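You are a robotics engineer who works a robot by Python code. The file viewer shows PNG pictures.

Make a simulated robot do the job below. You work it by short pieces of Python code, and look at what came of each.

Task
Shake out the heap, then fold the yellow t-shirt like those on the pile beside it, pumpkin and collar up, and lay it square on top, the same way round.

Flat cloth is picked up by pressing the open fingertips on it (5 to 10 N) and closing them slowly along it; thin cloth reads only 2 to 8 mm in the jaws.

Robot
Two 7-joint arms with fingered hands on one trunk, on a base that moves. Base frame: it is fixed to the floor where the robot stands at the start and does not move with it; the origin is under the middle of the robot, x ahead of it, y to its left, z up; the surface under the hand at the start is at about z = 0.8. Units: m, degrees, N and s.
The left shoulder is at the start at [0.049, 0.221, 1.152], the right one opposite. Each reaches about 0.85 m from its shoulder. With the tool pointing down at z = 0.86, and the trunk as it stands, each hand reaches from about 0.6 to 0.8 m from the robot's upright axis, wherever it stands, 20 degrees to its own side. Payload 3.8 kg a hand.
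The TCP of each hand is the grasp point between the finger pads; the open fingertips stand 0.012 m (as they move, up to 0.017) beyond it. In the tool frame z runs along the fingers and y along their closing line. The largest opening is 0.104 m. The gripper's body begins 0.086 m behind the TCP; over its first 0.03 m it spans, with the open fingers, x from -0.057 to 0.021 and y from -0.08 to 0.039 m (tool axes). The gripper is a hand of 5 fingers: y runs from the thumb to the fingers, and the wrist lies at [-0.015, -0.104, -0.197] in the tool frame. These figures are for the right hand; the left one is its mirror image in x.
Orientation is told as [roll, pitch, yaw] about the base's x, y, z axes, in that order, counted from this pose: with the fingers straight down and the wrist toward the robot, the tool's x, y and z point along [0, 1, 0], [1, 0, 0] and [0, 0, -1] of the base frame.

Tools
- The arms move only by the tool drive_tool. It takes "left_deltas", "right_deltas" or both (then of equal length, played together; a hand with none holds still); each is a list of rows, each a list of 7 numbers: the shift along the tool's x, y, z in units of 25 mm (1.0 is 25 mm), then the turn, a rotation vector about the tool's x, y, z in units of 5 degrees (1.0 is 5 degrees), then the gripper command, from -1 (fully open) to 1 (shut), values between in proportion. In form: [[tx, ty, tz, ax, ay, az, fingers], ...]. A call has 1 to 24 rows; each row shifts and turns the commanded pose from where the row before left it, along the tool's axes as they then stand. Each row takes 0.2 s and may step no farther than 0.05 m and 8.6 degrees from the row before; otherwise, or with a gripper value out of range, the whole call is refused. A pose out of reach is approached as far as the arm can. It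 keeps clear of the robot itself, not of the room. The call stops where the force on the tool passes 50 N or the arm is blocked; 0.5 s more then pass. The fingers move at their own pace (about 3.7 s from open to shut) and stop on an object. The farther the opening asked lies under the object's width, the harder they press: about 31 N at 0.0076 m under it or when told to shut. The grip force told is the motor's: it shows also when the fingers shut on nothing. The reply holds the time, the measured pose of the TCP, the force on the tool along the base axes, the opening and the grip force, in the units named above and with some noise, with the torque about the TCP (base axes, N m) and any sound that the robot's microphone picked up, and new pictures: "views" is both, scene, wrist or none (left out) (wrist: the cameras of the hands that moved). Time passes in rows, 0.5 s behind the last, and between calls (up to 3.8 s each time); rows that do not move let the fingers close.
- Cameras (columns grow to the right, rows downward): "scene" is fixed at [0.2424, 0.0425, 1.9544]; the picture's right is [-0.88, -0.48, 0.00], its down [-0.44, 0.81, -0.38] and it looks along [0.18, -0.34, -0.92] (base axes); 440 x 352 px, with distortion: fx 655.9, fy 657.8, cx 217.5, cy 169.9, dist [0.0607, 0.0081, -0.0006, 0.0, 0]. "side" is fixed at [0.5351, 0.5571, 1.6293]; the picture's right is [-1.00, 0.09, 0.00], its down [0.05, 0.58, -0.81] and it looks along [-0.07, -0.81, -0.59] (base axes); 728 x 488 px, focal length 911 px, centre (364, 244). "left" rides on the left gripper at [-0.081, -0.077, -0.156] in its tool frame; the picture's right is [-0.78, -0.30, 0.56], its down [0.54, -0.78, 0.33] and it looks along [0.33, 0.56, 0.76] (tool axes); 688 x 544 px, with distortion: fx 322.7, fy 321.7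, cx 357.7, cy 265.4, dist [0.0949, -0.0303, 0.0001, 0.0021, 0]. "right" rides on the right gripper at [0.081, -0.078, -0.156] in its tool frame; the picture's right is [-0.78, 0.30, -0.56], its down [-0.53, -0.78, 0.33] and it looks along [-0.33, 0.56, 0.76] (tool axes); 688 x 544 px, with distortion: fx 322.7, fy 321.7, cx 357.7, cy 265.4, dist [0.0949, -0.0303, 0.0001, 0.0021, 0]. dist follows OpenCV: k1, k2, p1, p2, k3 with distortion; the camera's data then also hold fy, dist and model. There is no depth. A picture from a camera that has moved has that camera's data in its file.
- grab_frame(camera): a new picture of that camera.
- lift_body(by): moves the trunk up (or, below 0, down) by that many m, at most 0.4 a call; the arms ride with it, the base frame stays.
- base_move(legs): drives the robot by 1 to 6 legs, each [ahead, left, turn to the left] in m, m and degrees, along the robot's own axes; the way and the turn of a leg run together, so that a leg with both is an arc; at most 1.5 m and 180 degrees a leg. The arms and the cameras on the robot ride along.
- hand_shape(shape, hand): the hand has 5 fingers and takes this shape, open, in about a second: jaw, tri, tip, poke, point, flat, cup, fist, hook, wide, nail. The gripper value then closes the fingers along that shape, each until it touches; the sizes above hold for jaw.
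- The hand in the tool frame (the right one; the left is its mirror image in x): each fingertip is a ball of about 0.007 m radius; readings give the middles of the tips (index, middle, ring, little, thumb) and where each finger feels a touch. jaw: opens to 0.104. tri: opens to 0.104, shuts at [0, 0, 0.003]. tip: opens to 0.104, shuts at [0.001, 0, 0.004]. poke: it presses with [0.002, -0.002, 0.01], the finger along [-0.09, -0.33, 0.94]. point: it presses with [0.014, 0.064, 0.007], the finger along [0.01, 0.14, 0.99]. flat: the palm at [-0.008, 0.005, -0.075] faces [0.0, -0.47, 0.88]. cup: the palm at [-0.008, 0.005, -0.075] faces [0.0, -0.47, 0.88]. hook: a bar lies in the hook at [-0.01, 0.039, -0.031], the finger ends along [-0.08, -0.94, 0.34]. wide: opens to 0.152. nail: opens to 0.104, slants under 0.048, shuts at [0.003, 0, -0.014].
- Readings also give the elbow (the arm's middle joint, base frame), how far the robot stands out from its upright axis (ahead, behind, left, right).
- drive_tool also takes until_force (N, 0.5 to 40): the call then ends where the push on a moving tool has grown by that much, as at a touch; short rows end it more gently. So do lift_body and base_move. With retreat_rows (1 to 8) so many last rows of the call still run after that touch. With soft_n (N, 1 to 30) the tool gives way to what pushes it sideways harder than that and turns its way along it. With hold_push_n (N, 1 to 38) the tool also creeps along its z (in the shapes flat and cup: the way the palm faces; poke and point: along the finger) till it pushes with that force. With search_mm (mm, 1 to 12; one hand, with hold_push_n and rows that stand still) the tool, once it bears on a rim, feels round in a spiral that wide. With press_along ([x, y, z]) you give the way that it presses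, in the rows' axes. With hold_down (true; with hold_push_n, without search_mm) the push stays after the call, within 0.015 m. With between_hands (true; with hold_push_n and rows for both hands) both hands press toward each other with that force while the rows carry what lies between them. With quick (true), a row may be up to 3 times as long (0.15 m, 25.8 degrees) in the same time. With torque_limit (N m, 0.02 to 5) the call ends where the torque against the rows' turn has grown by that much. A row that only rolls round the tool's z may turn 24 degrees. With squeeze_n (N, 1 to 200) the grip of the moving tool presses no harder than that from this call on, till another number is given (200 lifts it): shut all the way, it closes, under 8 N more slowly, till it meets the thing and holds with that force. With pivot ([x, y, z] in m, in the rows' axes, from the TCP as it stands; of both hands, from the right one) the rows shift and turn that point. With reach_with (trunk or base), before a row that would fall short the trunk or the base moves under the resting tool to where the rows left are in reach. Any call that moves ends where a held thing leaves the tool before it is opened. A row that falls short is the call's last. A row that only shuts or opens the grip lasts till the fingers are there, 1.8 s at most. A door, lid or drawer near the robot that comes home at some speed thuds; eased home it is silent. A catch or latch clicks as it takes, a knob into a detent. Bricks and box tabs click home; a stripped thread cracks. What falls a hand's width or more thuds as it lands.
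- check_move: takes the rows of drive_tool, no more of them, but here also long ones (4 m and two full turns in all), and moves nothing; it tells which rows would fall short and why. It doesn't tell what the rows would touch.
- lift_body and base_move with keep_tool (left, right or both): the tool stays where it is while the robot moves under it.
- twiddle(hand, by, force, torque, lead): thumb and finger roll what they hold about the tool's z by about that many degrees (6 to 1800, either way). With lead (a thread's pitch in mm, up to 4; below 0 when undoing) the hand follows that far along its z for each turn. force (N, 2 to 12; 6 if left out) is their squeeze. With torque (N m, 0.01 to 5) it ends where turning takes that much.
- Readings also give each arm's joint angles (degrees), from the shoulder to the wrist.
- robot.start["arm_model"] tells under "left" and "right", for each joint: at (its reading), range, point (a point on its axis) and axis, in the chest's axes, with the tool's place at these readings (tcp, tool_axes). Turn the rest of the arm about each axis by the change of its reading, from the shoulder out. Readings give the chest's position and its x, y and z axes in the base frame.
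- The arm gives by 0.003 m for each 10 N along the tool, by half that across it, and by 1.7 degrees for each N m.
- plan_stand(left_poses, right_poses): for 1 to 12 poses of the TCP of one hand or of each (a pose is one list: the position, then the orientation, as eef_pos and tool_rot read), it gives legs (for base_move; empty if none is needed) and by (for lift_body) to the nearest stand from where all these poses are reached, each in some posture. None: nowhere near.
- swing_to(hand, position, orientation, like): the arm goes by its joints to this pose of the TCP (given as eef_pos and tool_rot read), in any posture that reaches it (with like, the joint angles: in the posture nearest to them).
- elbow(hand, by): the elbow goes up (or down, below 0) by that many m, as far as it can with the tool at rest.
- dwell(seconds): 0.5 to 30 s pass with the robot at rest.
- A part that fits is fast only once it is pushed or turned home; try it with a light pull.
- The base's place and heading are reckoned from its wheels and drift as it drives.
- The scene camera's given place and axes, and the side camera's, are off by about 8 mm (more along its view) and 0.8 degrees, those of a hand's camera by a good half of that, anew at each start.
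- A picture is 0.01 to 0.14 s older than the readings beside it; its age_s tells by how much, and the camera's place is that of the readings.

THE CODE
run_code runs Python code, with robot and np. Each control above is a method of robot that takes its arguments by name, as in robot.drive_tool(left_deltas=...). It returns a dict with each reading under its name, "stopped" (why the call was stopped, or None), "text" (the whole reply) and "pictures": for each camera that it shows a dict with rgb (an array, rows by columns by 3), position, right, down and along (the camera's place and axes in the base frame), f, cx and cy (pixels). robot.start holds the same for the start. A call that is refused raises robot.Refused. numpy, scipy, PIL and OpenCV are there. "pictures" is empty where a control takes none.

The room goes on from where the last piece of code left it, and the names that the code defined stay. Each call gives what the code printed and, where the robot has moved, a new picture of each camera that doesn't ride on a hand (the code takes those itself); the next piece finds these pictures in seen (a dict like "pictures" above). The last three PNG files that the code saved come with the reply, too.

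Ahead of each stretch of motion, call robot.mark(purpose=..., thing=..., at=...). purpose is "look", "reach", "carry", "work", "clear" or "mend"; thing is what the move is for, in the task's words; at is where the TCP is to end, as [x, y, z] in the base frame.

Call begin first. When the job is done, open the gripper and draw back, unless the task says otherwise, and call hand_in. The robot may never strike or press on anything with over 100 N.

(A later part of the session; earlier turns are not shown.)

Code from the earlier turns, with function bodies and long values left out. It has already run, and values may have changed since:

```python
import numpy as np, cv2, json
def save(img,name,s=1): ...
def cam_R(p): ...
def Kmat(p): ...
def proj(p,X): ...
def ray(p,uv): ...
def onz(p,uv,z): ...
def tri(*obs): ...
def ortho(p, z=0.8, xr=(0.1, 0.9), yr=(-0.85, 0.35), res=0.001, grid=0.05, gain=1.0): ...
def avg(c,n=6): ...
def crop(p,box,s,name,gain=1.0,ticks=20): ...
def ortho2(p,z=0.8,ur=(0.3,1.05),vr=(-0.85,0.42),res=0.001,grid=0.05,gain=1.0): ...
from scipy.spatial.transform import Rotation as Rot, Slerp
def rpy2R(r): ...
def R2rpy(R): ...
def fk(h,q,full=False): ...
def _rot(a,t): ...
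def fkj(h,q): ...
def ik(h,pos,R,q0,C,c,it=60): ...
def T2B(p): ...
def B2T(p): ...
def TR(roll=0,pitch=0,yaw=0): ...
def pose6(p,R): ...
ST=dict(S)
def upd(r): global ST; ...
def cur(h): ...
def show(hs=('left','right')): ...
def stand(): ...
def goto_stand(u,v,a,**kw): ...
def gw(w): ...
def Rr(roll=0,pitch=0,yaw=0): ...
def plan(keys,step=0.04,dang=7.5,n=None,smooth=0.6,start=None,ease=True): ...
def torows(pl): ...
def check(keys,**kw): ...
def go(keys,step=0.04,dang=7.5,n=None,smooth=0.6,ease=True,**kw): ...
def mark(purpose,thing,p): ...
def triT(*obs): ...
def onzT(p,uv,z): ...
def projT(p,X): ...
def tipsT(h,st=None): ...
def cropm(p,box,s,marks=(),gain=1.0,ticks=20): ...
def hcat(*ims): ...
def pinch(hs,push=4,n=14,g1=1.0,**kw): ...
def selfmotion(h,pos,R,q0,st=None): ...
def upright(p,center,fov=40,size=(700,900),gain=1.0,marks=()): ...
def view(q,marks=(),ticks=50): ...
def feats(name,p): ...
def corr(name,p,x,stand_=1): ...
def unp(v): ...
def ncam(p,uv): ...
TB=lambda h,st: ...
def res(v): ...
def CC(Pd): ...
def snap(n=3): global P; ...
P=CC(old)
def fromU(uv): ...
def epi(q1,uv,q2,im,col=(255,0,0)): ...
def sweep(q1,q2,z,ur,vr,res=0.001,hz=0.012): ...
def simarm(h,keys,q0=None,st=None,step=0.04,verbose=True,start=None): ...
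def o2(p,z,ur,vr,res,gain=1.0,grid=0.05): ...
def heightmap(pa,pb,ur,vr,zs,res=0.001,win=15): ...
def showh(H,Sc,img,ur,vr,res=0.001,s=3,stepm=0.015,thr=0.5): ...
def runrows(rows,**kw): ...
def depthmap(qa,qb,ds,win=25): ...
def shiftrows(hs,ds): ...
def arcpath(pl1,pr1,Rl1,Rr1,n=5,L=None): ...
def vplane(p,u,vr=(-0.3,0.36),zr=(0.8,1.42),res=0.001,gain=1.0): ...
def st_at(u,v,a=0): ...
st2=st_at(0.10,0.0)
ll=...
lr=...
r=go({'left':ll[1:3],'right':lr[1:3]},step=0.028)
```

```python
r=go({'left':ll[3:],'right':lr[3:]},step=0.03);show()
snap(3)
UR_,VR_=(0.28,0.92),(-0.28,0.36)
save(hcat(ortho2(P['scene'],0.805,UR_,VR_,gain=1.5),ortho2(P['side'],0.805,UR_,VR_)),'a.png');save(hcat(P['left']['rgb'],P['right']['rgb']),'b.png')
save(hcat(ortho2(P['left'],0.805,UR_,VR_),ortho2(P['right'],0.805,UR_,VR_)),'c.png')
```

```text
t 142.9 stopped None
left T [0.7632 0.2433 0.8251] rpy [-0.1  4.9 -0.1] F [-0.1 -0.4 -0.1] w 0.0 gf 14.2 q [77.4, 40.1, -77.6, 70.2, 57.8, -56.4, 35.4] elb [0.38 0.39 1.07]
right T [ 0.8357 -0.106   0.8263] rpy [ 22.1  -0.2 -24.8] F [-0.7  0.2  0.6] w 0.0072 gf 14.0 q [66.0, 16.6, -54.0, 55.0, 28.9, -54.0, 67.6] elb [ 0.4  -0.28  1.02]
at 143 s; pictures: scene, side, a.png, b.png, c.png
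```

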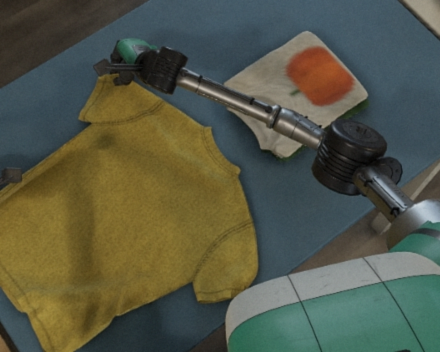

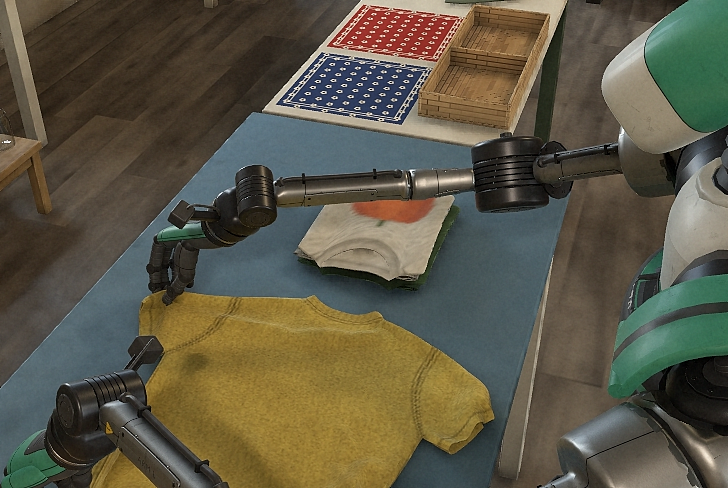

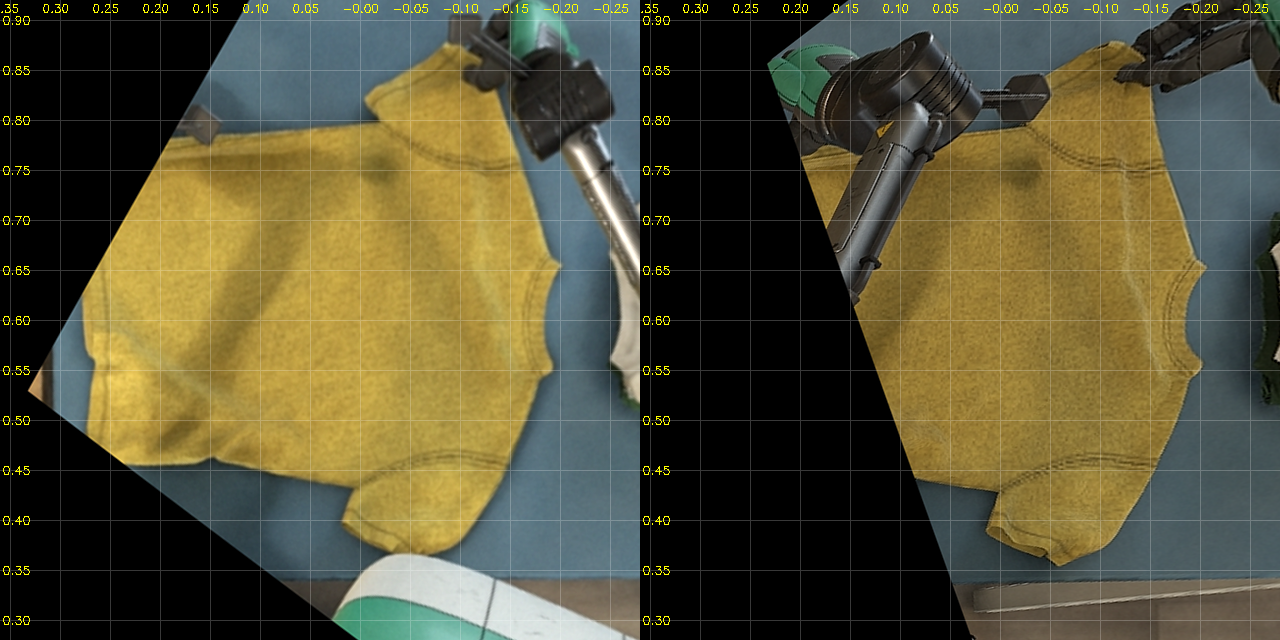

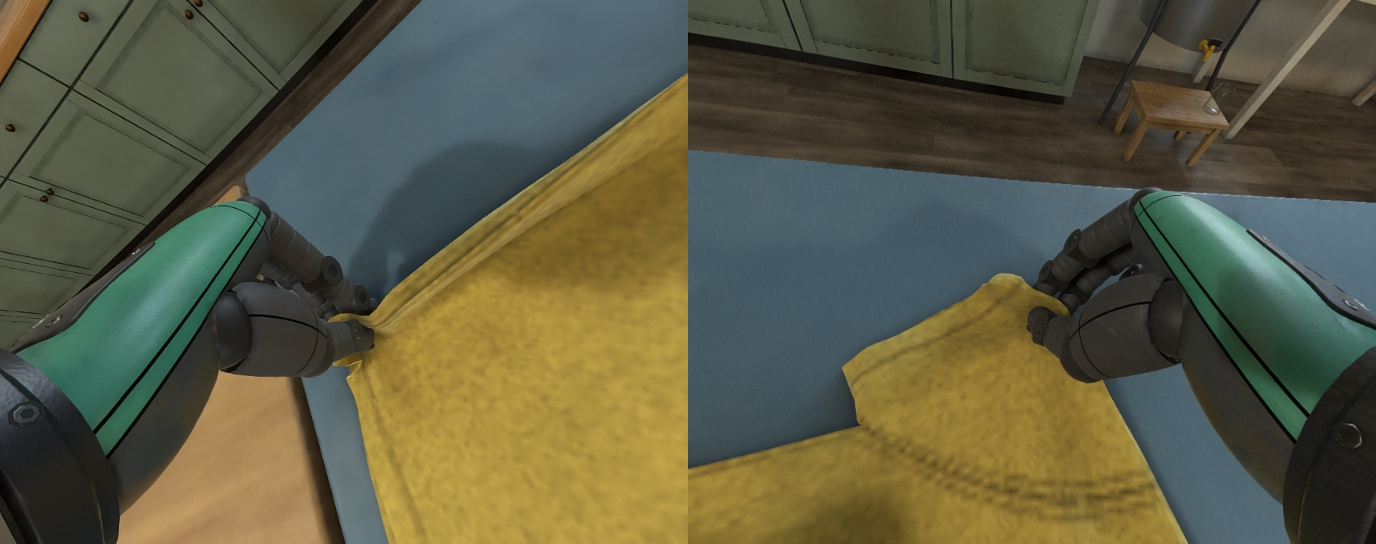

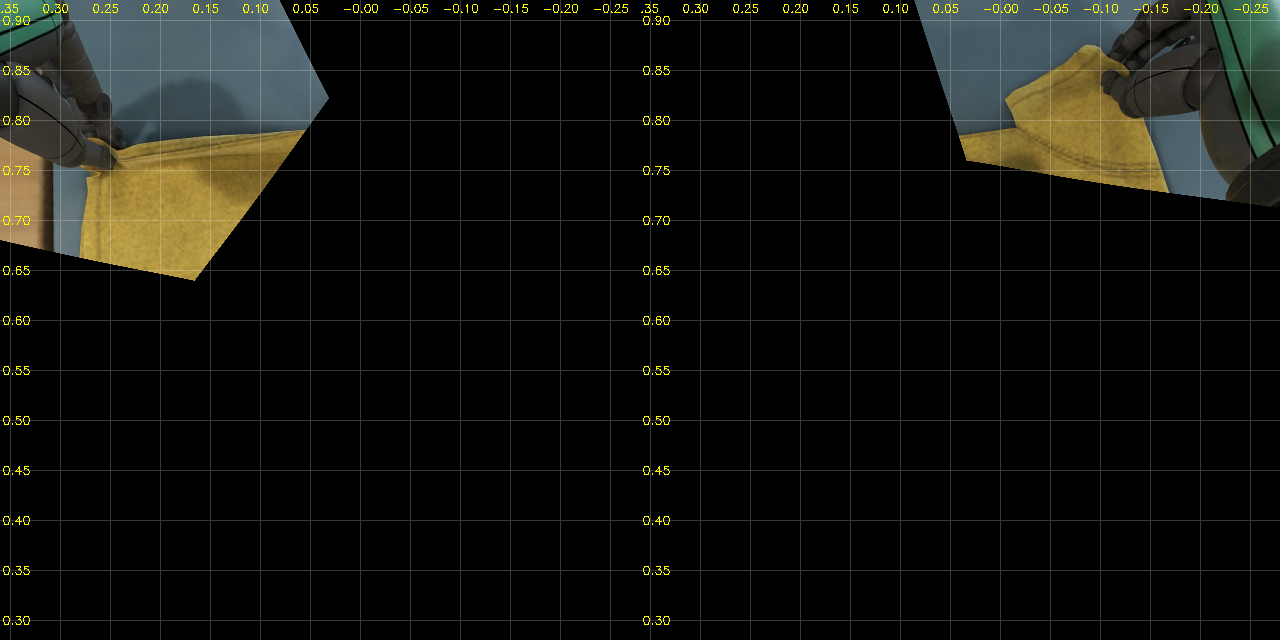

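```python
def foldarc(p0,p1,R0_,R1_,hgt,n=7,Rmid=None):
    p0=np.array(p0);p1=np.array(p1);out=[]
    Sl=Slerp([0,1],Rot.from_matrix([R0_,R1_])) if Rmid is None else Slerp([0,0.5,1],Rot.from_matrix([R0_,Rmid,R1_]))
    for t in np.linspace(0,1,n+1)[1:]:
        s=0.5*(1-np.cos(np.pi*t))*0.7+0.3*t
        out.append((p0+(p1-p0)*s+[0,0,hgt*np.sin(np.pi*t)],Sl(t).as_matrix()))
    return out
pl_,Rl_=cur('left');pr_,Rr_=cur('right')
k={'left':foldarc(pl_,[0.655,0.243,0.828],Rl_,Rr(0,-22,0),0.042),'right':foldarc(pr_,[0.585,-0.106,0.835],Rr_,Rr(20,-15,30),0.10,Rmid=Rr(40,-8,0))}
r=check(k,step=0.025,dang=6)
if 'every row' in r['text']:
    mark('work','yellow t-shirt (fold the far side in)',[0.585,-0.106,0.835])
    r=go(k,step=0.025,dang=6);show()
    snap(3)
    save(hcat(ortho2(P['scene'],0.81,UR_,VR_,gain=1.5),ortho2(P['side'],0.81,UR_,VR_)),'a.png');save(hcat(P['left']['rgb'],P['right']['rgb']),'b.png')
    save(hcat(ortho2(P['left'],0.81,UR_,VR_),ortho2(P['right'],0.81,UR_,VR_)),'c.png')
```

```text
15 rows; every row is in reach
left fingertips at the last pose, as now bent (base frame): [[0.695, -0.063, 0.825], [0.705, -0.045, 0.825], [0.708, -0.028, 0.827], [0.71, -0.012, 0.84], [0.691, -0.05, 0.821]]
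right fingertips at the last pose, as now bent (base frame): [[0.498, -0.332, 0.836], [0.5, -0.348, 0.83], [0.497, -0.365, 0.827], [0.5, -0.383, 0.834], [0.484, -0.338, 0.835]]
t 146.7 stopped None
left T [0.6538 0.2423 0.8283] rpy [  0.2 -22.1  -0. ] F [0.5 0.3 0.3] w 0.0 gf 13.6 q [60.4, 66.8, -79.6, 115.8, 4.0, -48.9, 83.1] elb [0.26 0.48 1.07]
right T [ 0.5844 -0.1053  0.8354] rpy [ 20.  -14.8  29.7] F [ 0.2 -0.4  0.5] w 0.0072 gf 14.1 q [37.4, 60.7, -50.1, 114.3, 67.2, -31.4, 15.3] elb [ 0.25 -0.46  1.02]
at 147 s; pictures: scene, side, a.png, b.png, c.png
```

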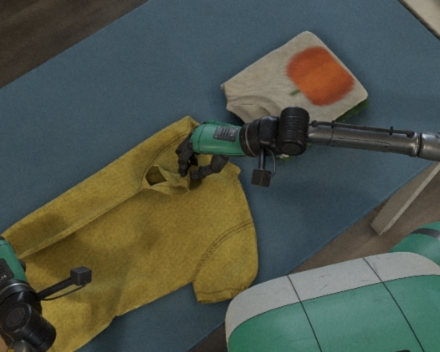

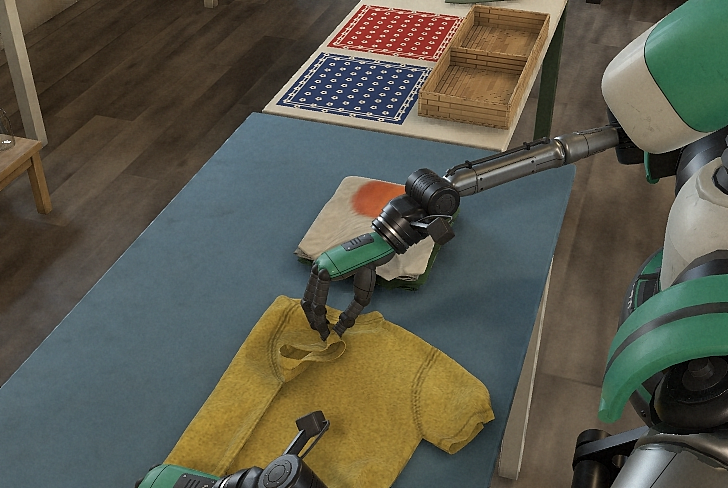

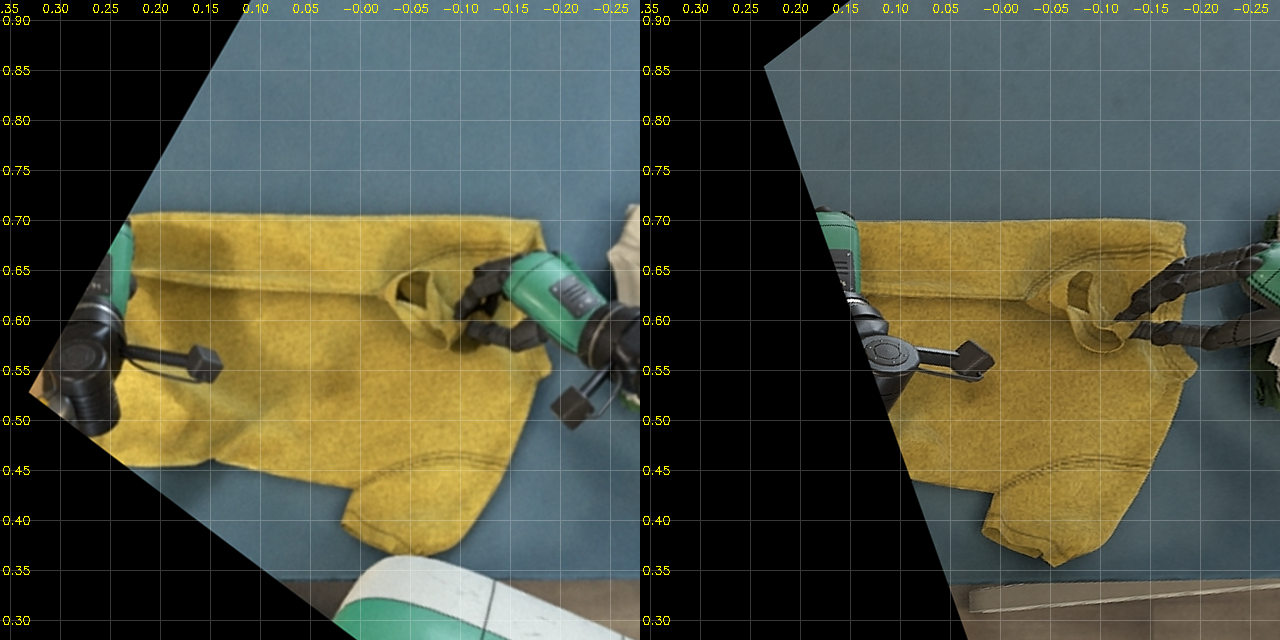

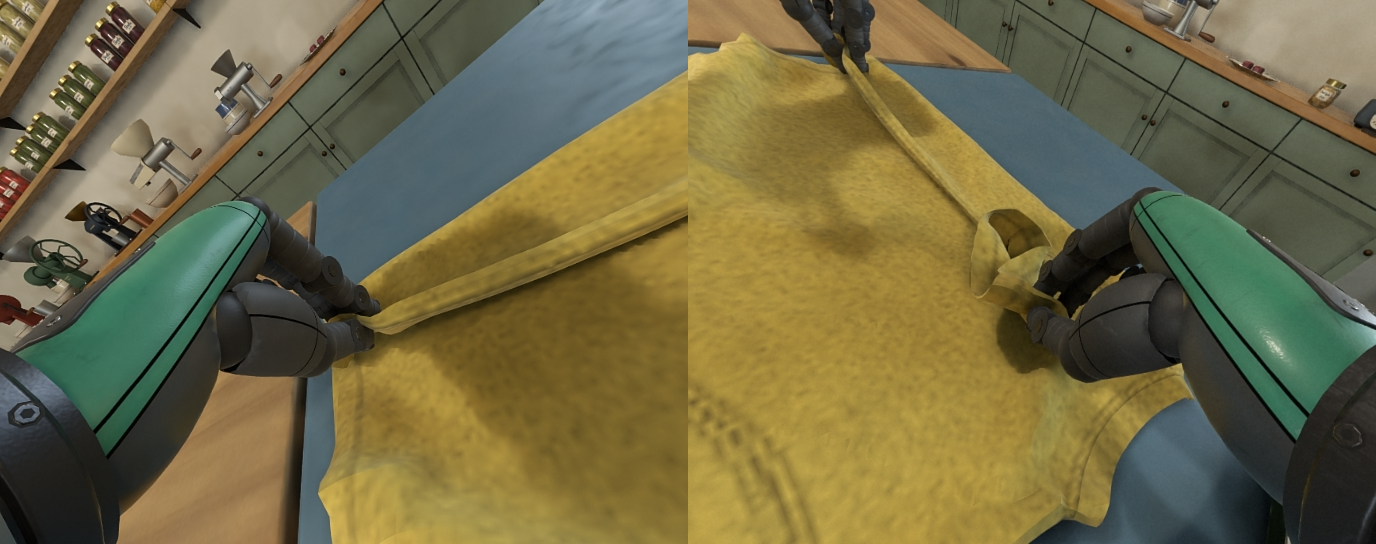

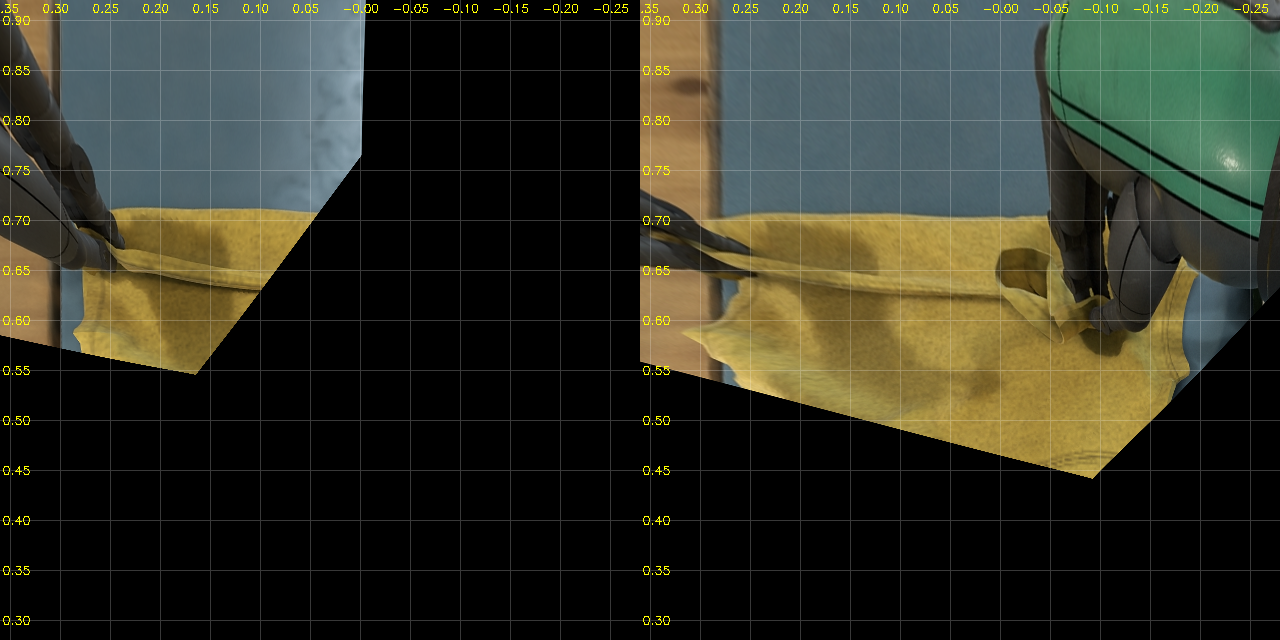

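```python
rel={'left':[([0.647,0.243,0.827],None,gw(0.004)),([0.638,0.243,0.829],None,gw(0.03)),([0.605,0.243,0.842],Rr(0,-18,0),gw(0.04)),([0.55,0.243,0.90],Rr(-5,-8,0),gw(0.045)),([0.46,0.243,0.93],Rr(-10,0,0),gw(0.045))],
     'right':[([0.583,-0.105,0.835],None,gw(0.008)),([0.573,-0.103,0.836],None,gw(0.03)),([0.535,-0.092,0.85],Rr(18,-12,30),gw(0.04)),([0.48,-0.095,0.905],Rr(15,-5,35),gw(0.045)),([0.41,-0.095,0.93],Rr(12,0,40),gw(0.045))]}
check(rel)
for R_ in [(0,0,45),(10,0,45),(15,-10,45),(10,0,60),(0,-10,60)]:
    print(R_,end=' ');simarm('right',rel['right']+[([0.385,-0.09,0.815],Rr(*R_))])
for R_ in [(0,0,0),(-10,0,0),(0,-10,0),(-10,-10,0)]:
    print(R_,end=' ');simarm('left',rel['left']+[([0.46,0.245,0.815],Rr(*R_)),([0.435,0.245,0.815],None)])
```

```text
7 rows; left hand would fall short: row 6, 7 (row 6: joint 4 at its end (1 is at the shoulder); short by 0.022 m and 2.0 degrees; the last pose is in reach with the trunk moved by 0.1 m; with reach_with the robot looks for a place from which the rows are in reach)
right hand would fall short: row 6, 7 (row 6: joint 4 at its end (1 is at the shoulder); short by 0.021 m and 2.0 degrees; the last pose is in reach with the trunk moved by 0.1 m; with reach_with the robot looks for a place from which the rows are in reach)
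left fingertips at the last pose, as now bent (base frame): [[0.518, 0.019, 0.928], [0.528, 0.036, 0.923], [0.532, 0.054, 0.924], [0.54, 0.069, 0.934], [0.513, 0.032, 0.926]]
right fingertips at the last pose, as now bent (base frame): [[0.342, -0.248, 0.927], [0.344, -0.265, 0.924], [0.345, -0.283, 0.924], [0.353, -0.298, 0.932], [0.329, -0.256, 0.93]]
(0, 0, 45) right worst 0.0536 q [ -9.  16. -14. 138.  28. -86. -19.] elbow [ 0.09 -0.29  0.87]
(10, 0, 45) right worst 0.0461 q [ -8.  32. -13. 138.  46. -78.  -7.] elbow [ 0.11 -0.37  0.9 ]
(15, -10, 45) right worst 0.0473 q [-19.  41.  -6. 138.  61. -57. -16.] elbow [ 0.07 -0.41  0.94]
(10, 0, 60) right worst 0.0409 q [ -3.  48. -19. 140.  58. -70. -10.] elbow [ 0.14 -0.43  0.95]
(0, -10, 60) right worst 0.0478 q [-16.  37.  -8. 138.  56. -62. -32.] elbow [ 0.08 -0.39  0.93]
(0, 0, 0) left worst 0.028 q [ 116.   87. -144.  142.   24.  -54.   79.] elbow [0.19 0.52 1.14]
(-10, 0, 0) left worst 0.027 q [ 104.   98. -132.  142.   28.  -41.   71.] elbow [0.13 0.52 1.13]
(0, -10, 0) left worst 0.0375 q [ 106.   89. -145.  142.   -3.  -50.   93.] elbow [0.17 0.52 1.13]
(-10, -10, 0) left worst 0.0318 q [ 108.  104. -145.  142.    2.  -34.   84.] elbow [0.1  0.51 1.12]
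at 147 s; pictures: scene, side
```

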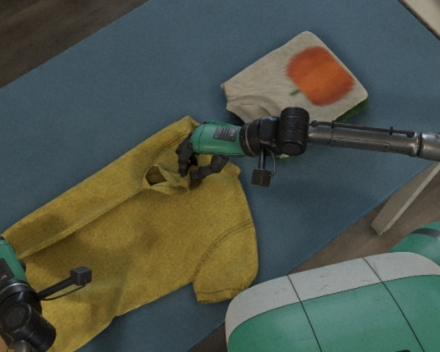

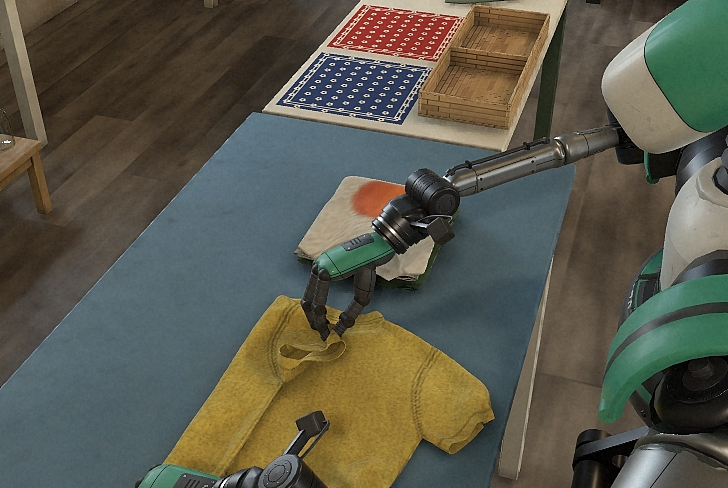

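```python
rel={'left':rel['left'][:3]+[([0.57,0.243,0.92],Rr(-5,-5,0),gw(0.045))],'right':rel['right'][:3]+[([0.515,-0.095,0.92],Rr(15,-3,38),gw(0.045))]}
r=check(rel)
qL,_=simarm('left',rel['left']);qR,_=simarm('right',rel['right'])
for ub in (0.02,0.0):
    st2=st_at(ub,0.0);d=np.array([ub-0.1,0,0])
    for R_ in [(0,0,45),(10,0,50),(0,-10,55)]:
        print(ub,R_,end=' ');simarm('right',[([0.385,-0.09,0.815],Rr(*R_))],q0=qR,st=st2,start={'right':(rel['right'][-1][0]+d,rel['right'][-1][1])})
    for R_ in [(0,0,0),(0,-10,0)]:
        print(ub,R_,end=' ');simarm('left',[([0.46,0.245,0.815],Rr(*R_)),([0.435,0.245,0.82],None)],q0=qL,st=st2,start={'left':(rel['left'][-1][0]+d,rel['left'][-1][1])})
```

```text
5 rows; every row is in reach
left fingertips at the last pose, as now bent (base frame): [[0.618, -0.027, 0.917], [0.629, -0.01, 0.914], [0.632, 0.008, 0.916], [0.639, 0.023, 0.928], [0.614, -0.013, 0.915]]
right fingertips at the last pose, as now bent (base frame): [[0.438, -0.292, 0.918], [0.44, -0.309, 0.914], [0.44, -0.326, 0.913], [0.447, -0.343, 0.921], [0.425, -0.299, 0.92]]
left worst 0.0005 q [ 73.  81. -73. 132.  48. -59.  63.] elbow [0.22 0.51 1.13]
right worst 0.0 q [ 48.  64. -46. 130.  73. -58.  23.] elbow [ 0.26 -0.47  1.05]
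0.02 (0, 0, 45) right worst 0.0 q [ 39.  62. -59. 135.  42. -57.  25.] elbow [ 0.16 -0.46  1.02]
0.02 (10, 0, 50) right worst 0.0 q [ 39.  63. -56. 129.  63. -51.  10.] elbow [ 0.16 -0.47  1.03]
0.02 (0, -10, 55) right worst 0.0 q [ 33.  68. -56. 134.  49. -38.   9.] elbow [ 0.14 -0.48  1.04]
0.02 (0, 0, 0) left worst 0.0 q [ 63.  81. -82. 135.  31. -58.  71.] elbow [0.14 0.51 1.11]
0.02 (0, -10, 0) left worst 0.0 q [ 58.  84. -85. 138.  11. -55.  83.] elbow [0.12 0.51 1.11]
0.0 (0, 0, 45) right worst 0.0 q [ 41.  59. -59. 132.  44. -57.  22.] elbow [ 0.15 -0.46  1.02]
0.0 (10, 0, 50) right worst 0.0005 q [ 41.  60. -56. 125.  65. -52.   8.] elbow [ 0.15 -0.46  1.02]
0.0 (0, -10, 55) right worst 0.0 q [ 35.  66. -56. 131.  53. -39.   5.] elbow [ 0.13 -0.48  1.03]
0.0 (0, 0, 0) left worst 0.0004 q [ 64.  78. -81. 131.  33. -58.  69.] elbow [0.13 0.5  1.11]
0.0 (0, -10, 0) left worst 0.0 q [ 59.  81. -83. 135.  13. -55.  81.] elbow [0.11 0.51 1.11]
at 147 s; pictures: scene, side
```

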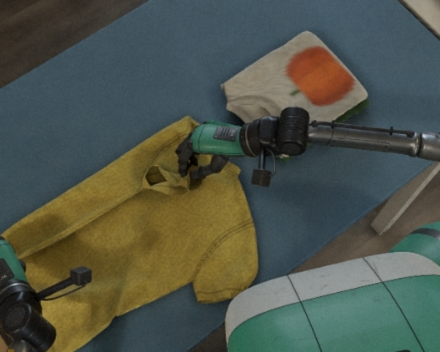

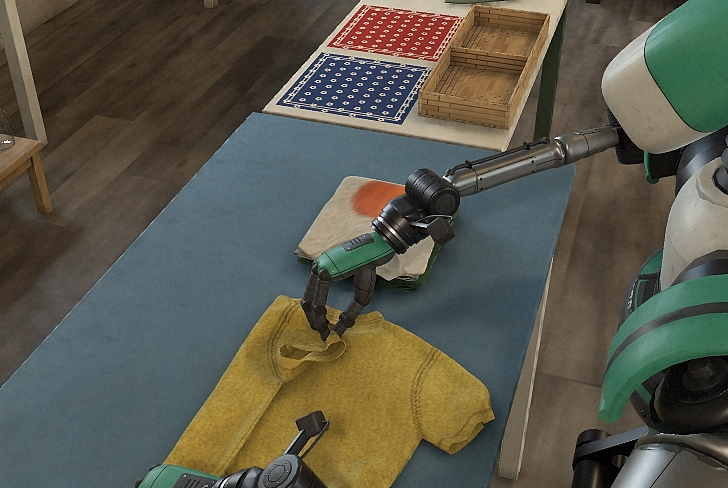

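```python
mark('clear','yellow t-shirt (far flap)',rel['right'][-1][0])
r=go({h:rel[h][:2] for h in rel},n=6,ease=False,smooth=0)
r=go({h:rel[h][2:] for h in rel},step=0.02);show()
snap(3)
save(hcat(ortho2(P['scene'],0.81,UR_,VR_,gain=1.5),ortho2(P['side'],0.81,UR_,VR_)),'a.png');save(hcat(P['left']['rgb'],P['right']['rgb']),'b.png')
```

```text
t 150.8 stopped None
left T [0.5697 0.2442 0.9203] rpy [-5.1 -5.   0.1] F [0.  0.4 0. ] w 0.0444 gf 0.0 q [70.5, 81.1, -70.7, 132.0, 48.5, -58.8, 62.3] elb [0.22 0.51 1.13]
right T [ 0.5147 -0.095   0.9203] rpy [14.7 -3.2 38.1] F [-0.  -0.2  0.2] w 0.0444 gf 0.0 q [46.8, 63.7, -45.0, 129.8, 72.1, -58.1, 22.7] elb [ 0.26 -0.47  1.05]
at 151 s; pictures: scene, side, a.png, b.png
```

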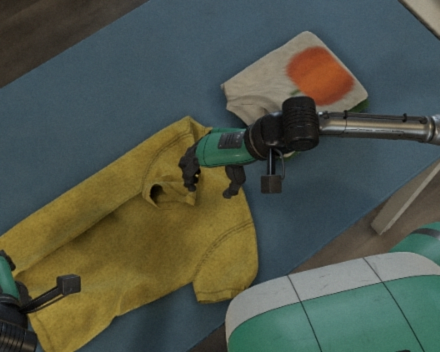

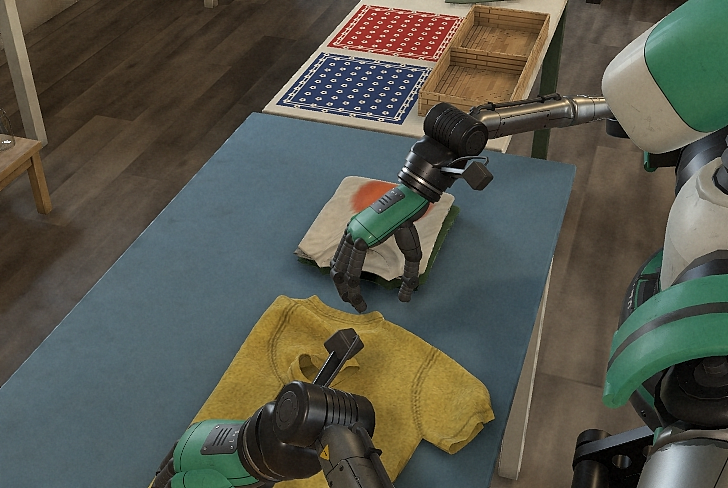

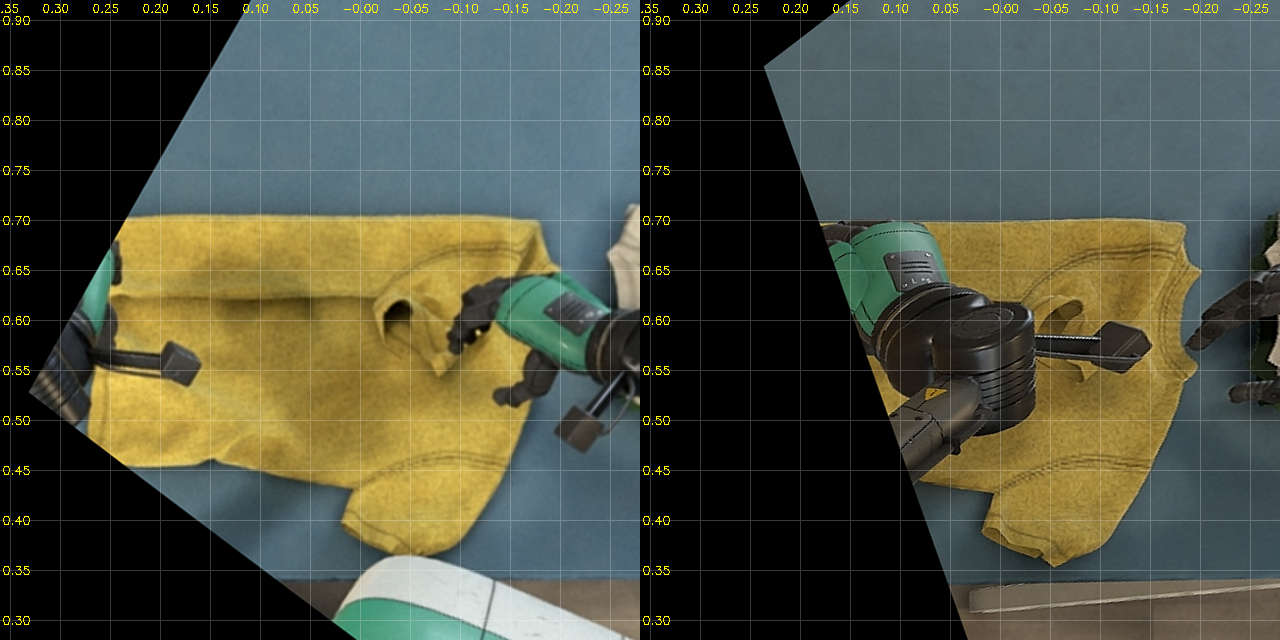

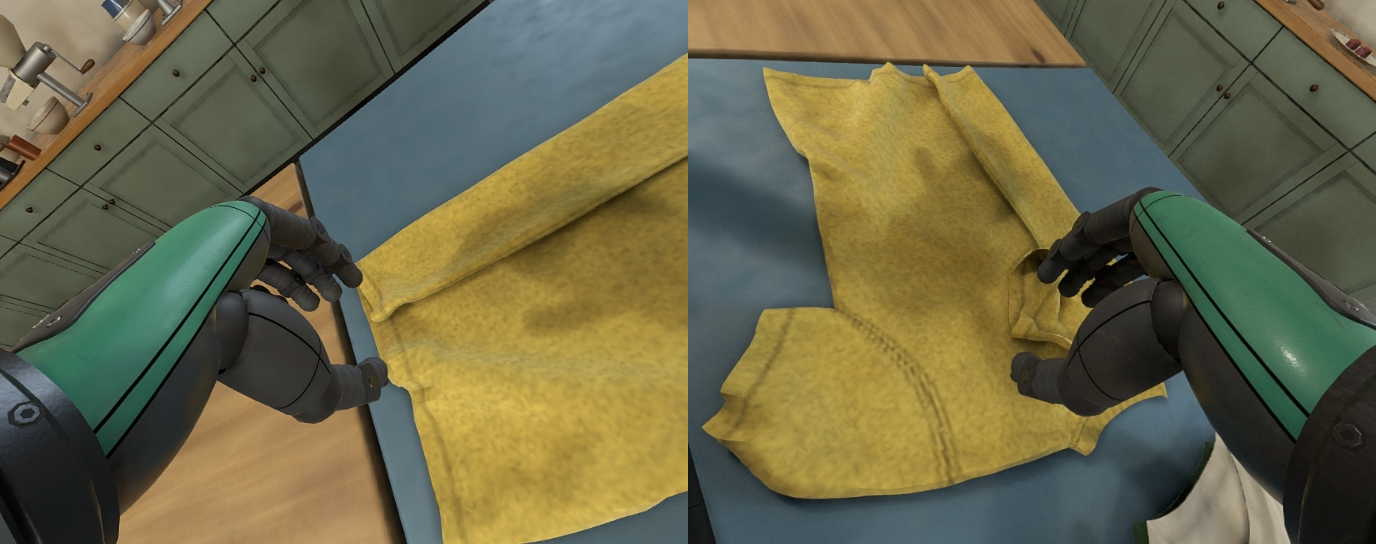

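```python
mark('reach','yellow t-shirt (near side)',cur('right')[0]+[-0.09,0,0])
r=goto_stand(0.01,0.0,0);show()
Pprev=P;snap(3)
U2,V2=(0.32,0.74),(-0.24,0.32)
save(hcat(ortho2(P['scene'],0.81,U2,V2,0.0007,gain=1.5),ortho2(P['side'],0.81,U2,V2,0.0007)),'a.png');save(hcat(P['left']['rgb'],P['right']['rgb']),'b.png')
save(hcat(ortho2(P['left'],0.81,U2,V2,0.0007),ortho2(P['right'],0.81,U2,V2,0.0007)),'c.png')
```

```text
leg [-0.09  0.   -0.4 ] stand [ 0.009  0.005 -0.3  ] None
t 152.3 stopped None
left T [0.4805 0.2402 0.9218] rpy [-5.  -5.1 -0.3] F [-0.4  0.4  0.2] w 0.0444 gf 0.0 q [70.6, 81.0, -70.7, 132.0, 48.5, -58.9, 62.3] elb [0.13 0.51 1.13]
right T [ 0.4225 -0.098   0.9212] rpy [14.7 -3.1 37.6] F [ 0.1 -0.4  0.9] w 0.0444 gf 0.1 q [46.9, 63.6, -45.1, 129.7, 72.2, -58.4, 22.8] elb [ 0.17 -0.47  1.05]
at 152 s; pictures: scene, side, a.png, b.png, c.png
```

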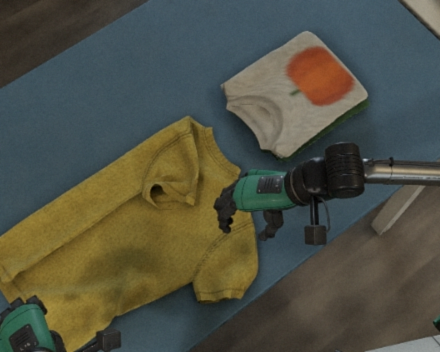

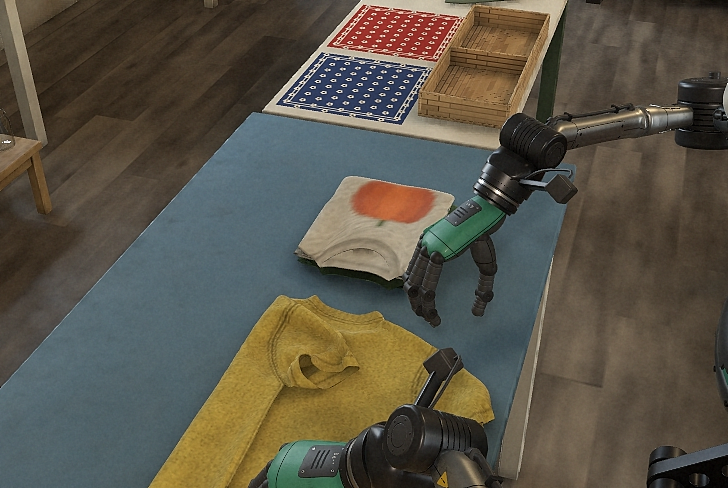

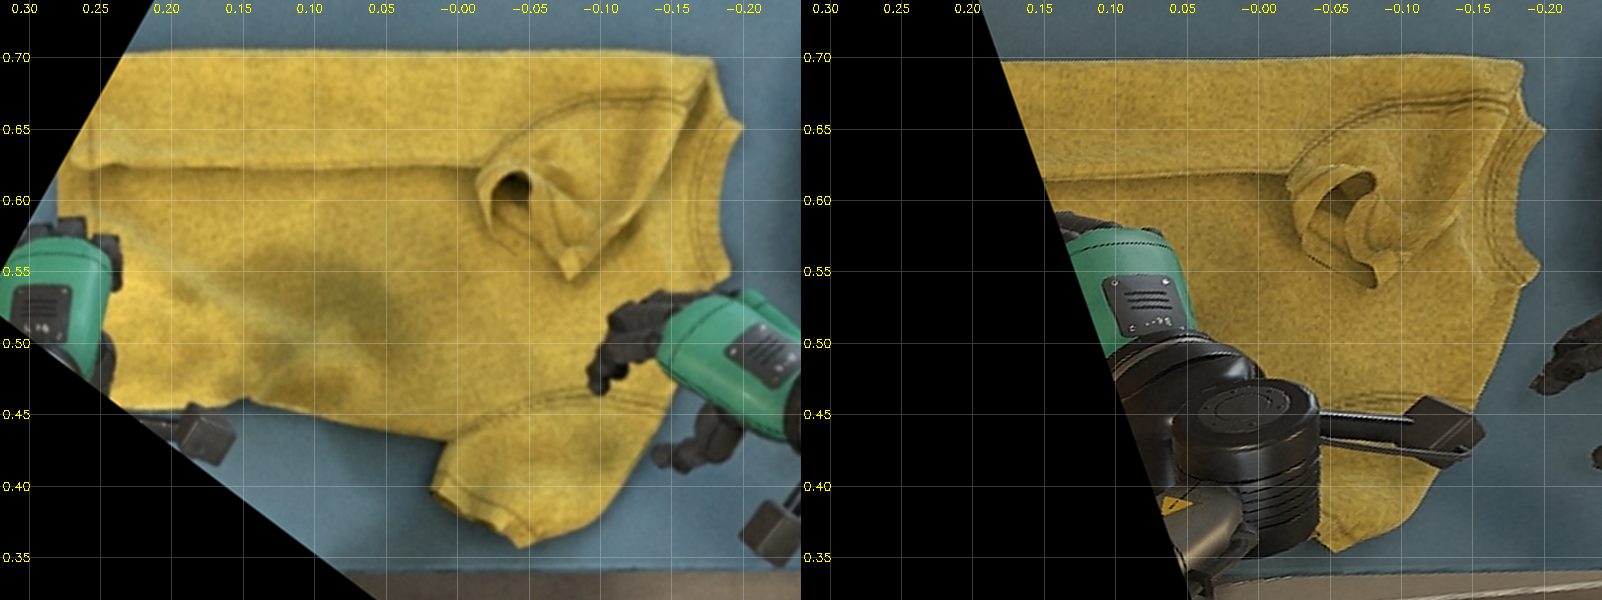

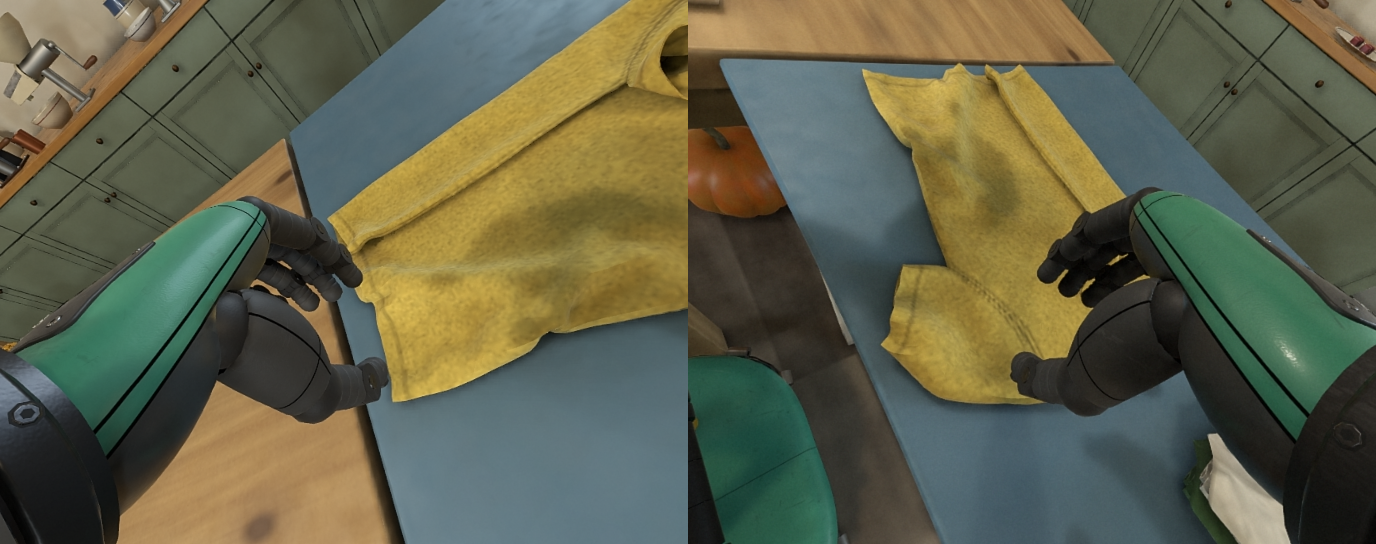

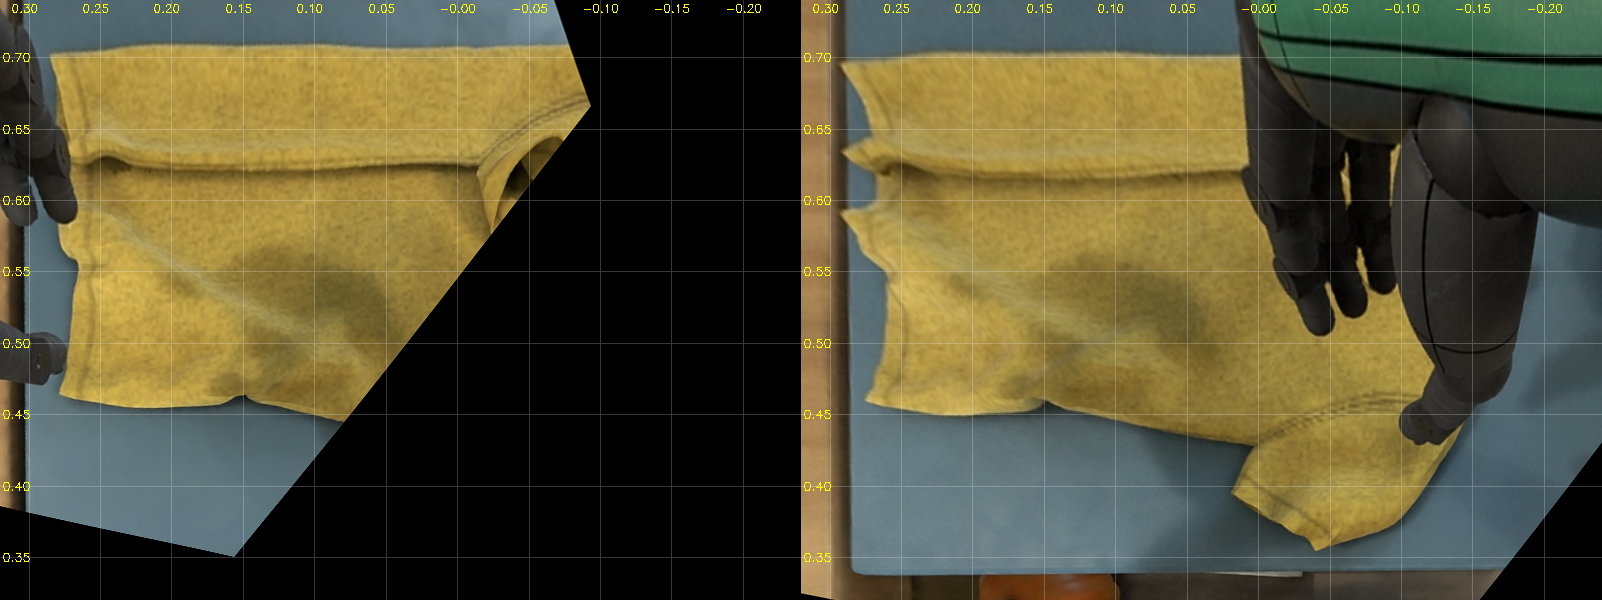

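```python
print(ST['left_fingertips'],ST['right_fingertips'])
ur,vr=(0.42,0.72),(0.0,0.30)
H,Sc=heightmap(P['left'],P['right'],ur,vr,np.arange(0.795,0.85,0.001),win=16)
a=showh(H,Sc,ortho2(P['left'],0.81,ur,vr,0.001,0),ur,vr,s=3,stepm=0.015)
ur,vr=(0.33,0.63),(-0.2,0.10)
H,Sc=heightmap(Pprev['right'],Pprev['side'],ur,vr,np.arange(0.795,0.85,0.001),win=16)
b=showh(H,Sc,ortho2(Pprev['right'],0.81,ur,vr,0.001,0),ur,vr,s=3,stepm=0.015)
save(hcat(a,b),'a.png')
k={'left':[([0.468,0.243,0.86],Rr(0,-5,0),gw(0.042)),([0.468,0.243,0.822],None)],'right':[([0.402,-0.106,0.86],Rr(0,-5,52),gw(0.042)),([0.402,-0.106,0.822],None)]}
check(k)
```

```text
[[-0.0055, 0.0292, 0.0043], [0.0113, 0.0292, 0.0041], [0.0284, 0.0302, 0.0002], [0.0425, 0.0319, -0.0112], [0.0001, -0.0306, 0.003]] [[0.0062, 0.0287, 0.0032], [-0.011, 0.0293, 0.0037], [-0.0284, 0.0303, -0.0002], [-0.0426, 0.0316, -0.0107], [-0.0003, -0.0302, 0.0025]]
5 rows; every row is in reach
left fingertips at the last pose, as now bent (base frame): [[0.552, 0.007, 0.82], [0.559, 0.023, 0.82], [0.567, 0.038, 0.824], [0.574, 0.051, 0.836], [0.501, 0.037, 0.816]]
right fingertips at the last pose, as now bent (base frame): [[0.346, -0.246, 0.819], [0.354, -0.261, 0.819], [0.362, -0.276, 0.823], [0.369, -0.289, 0.836], [0.296, -0.278, 0.815]]
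at 152 s; pictures: scene, side, a.png
```

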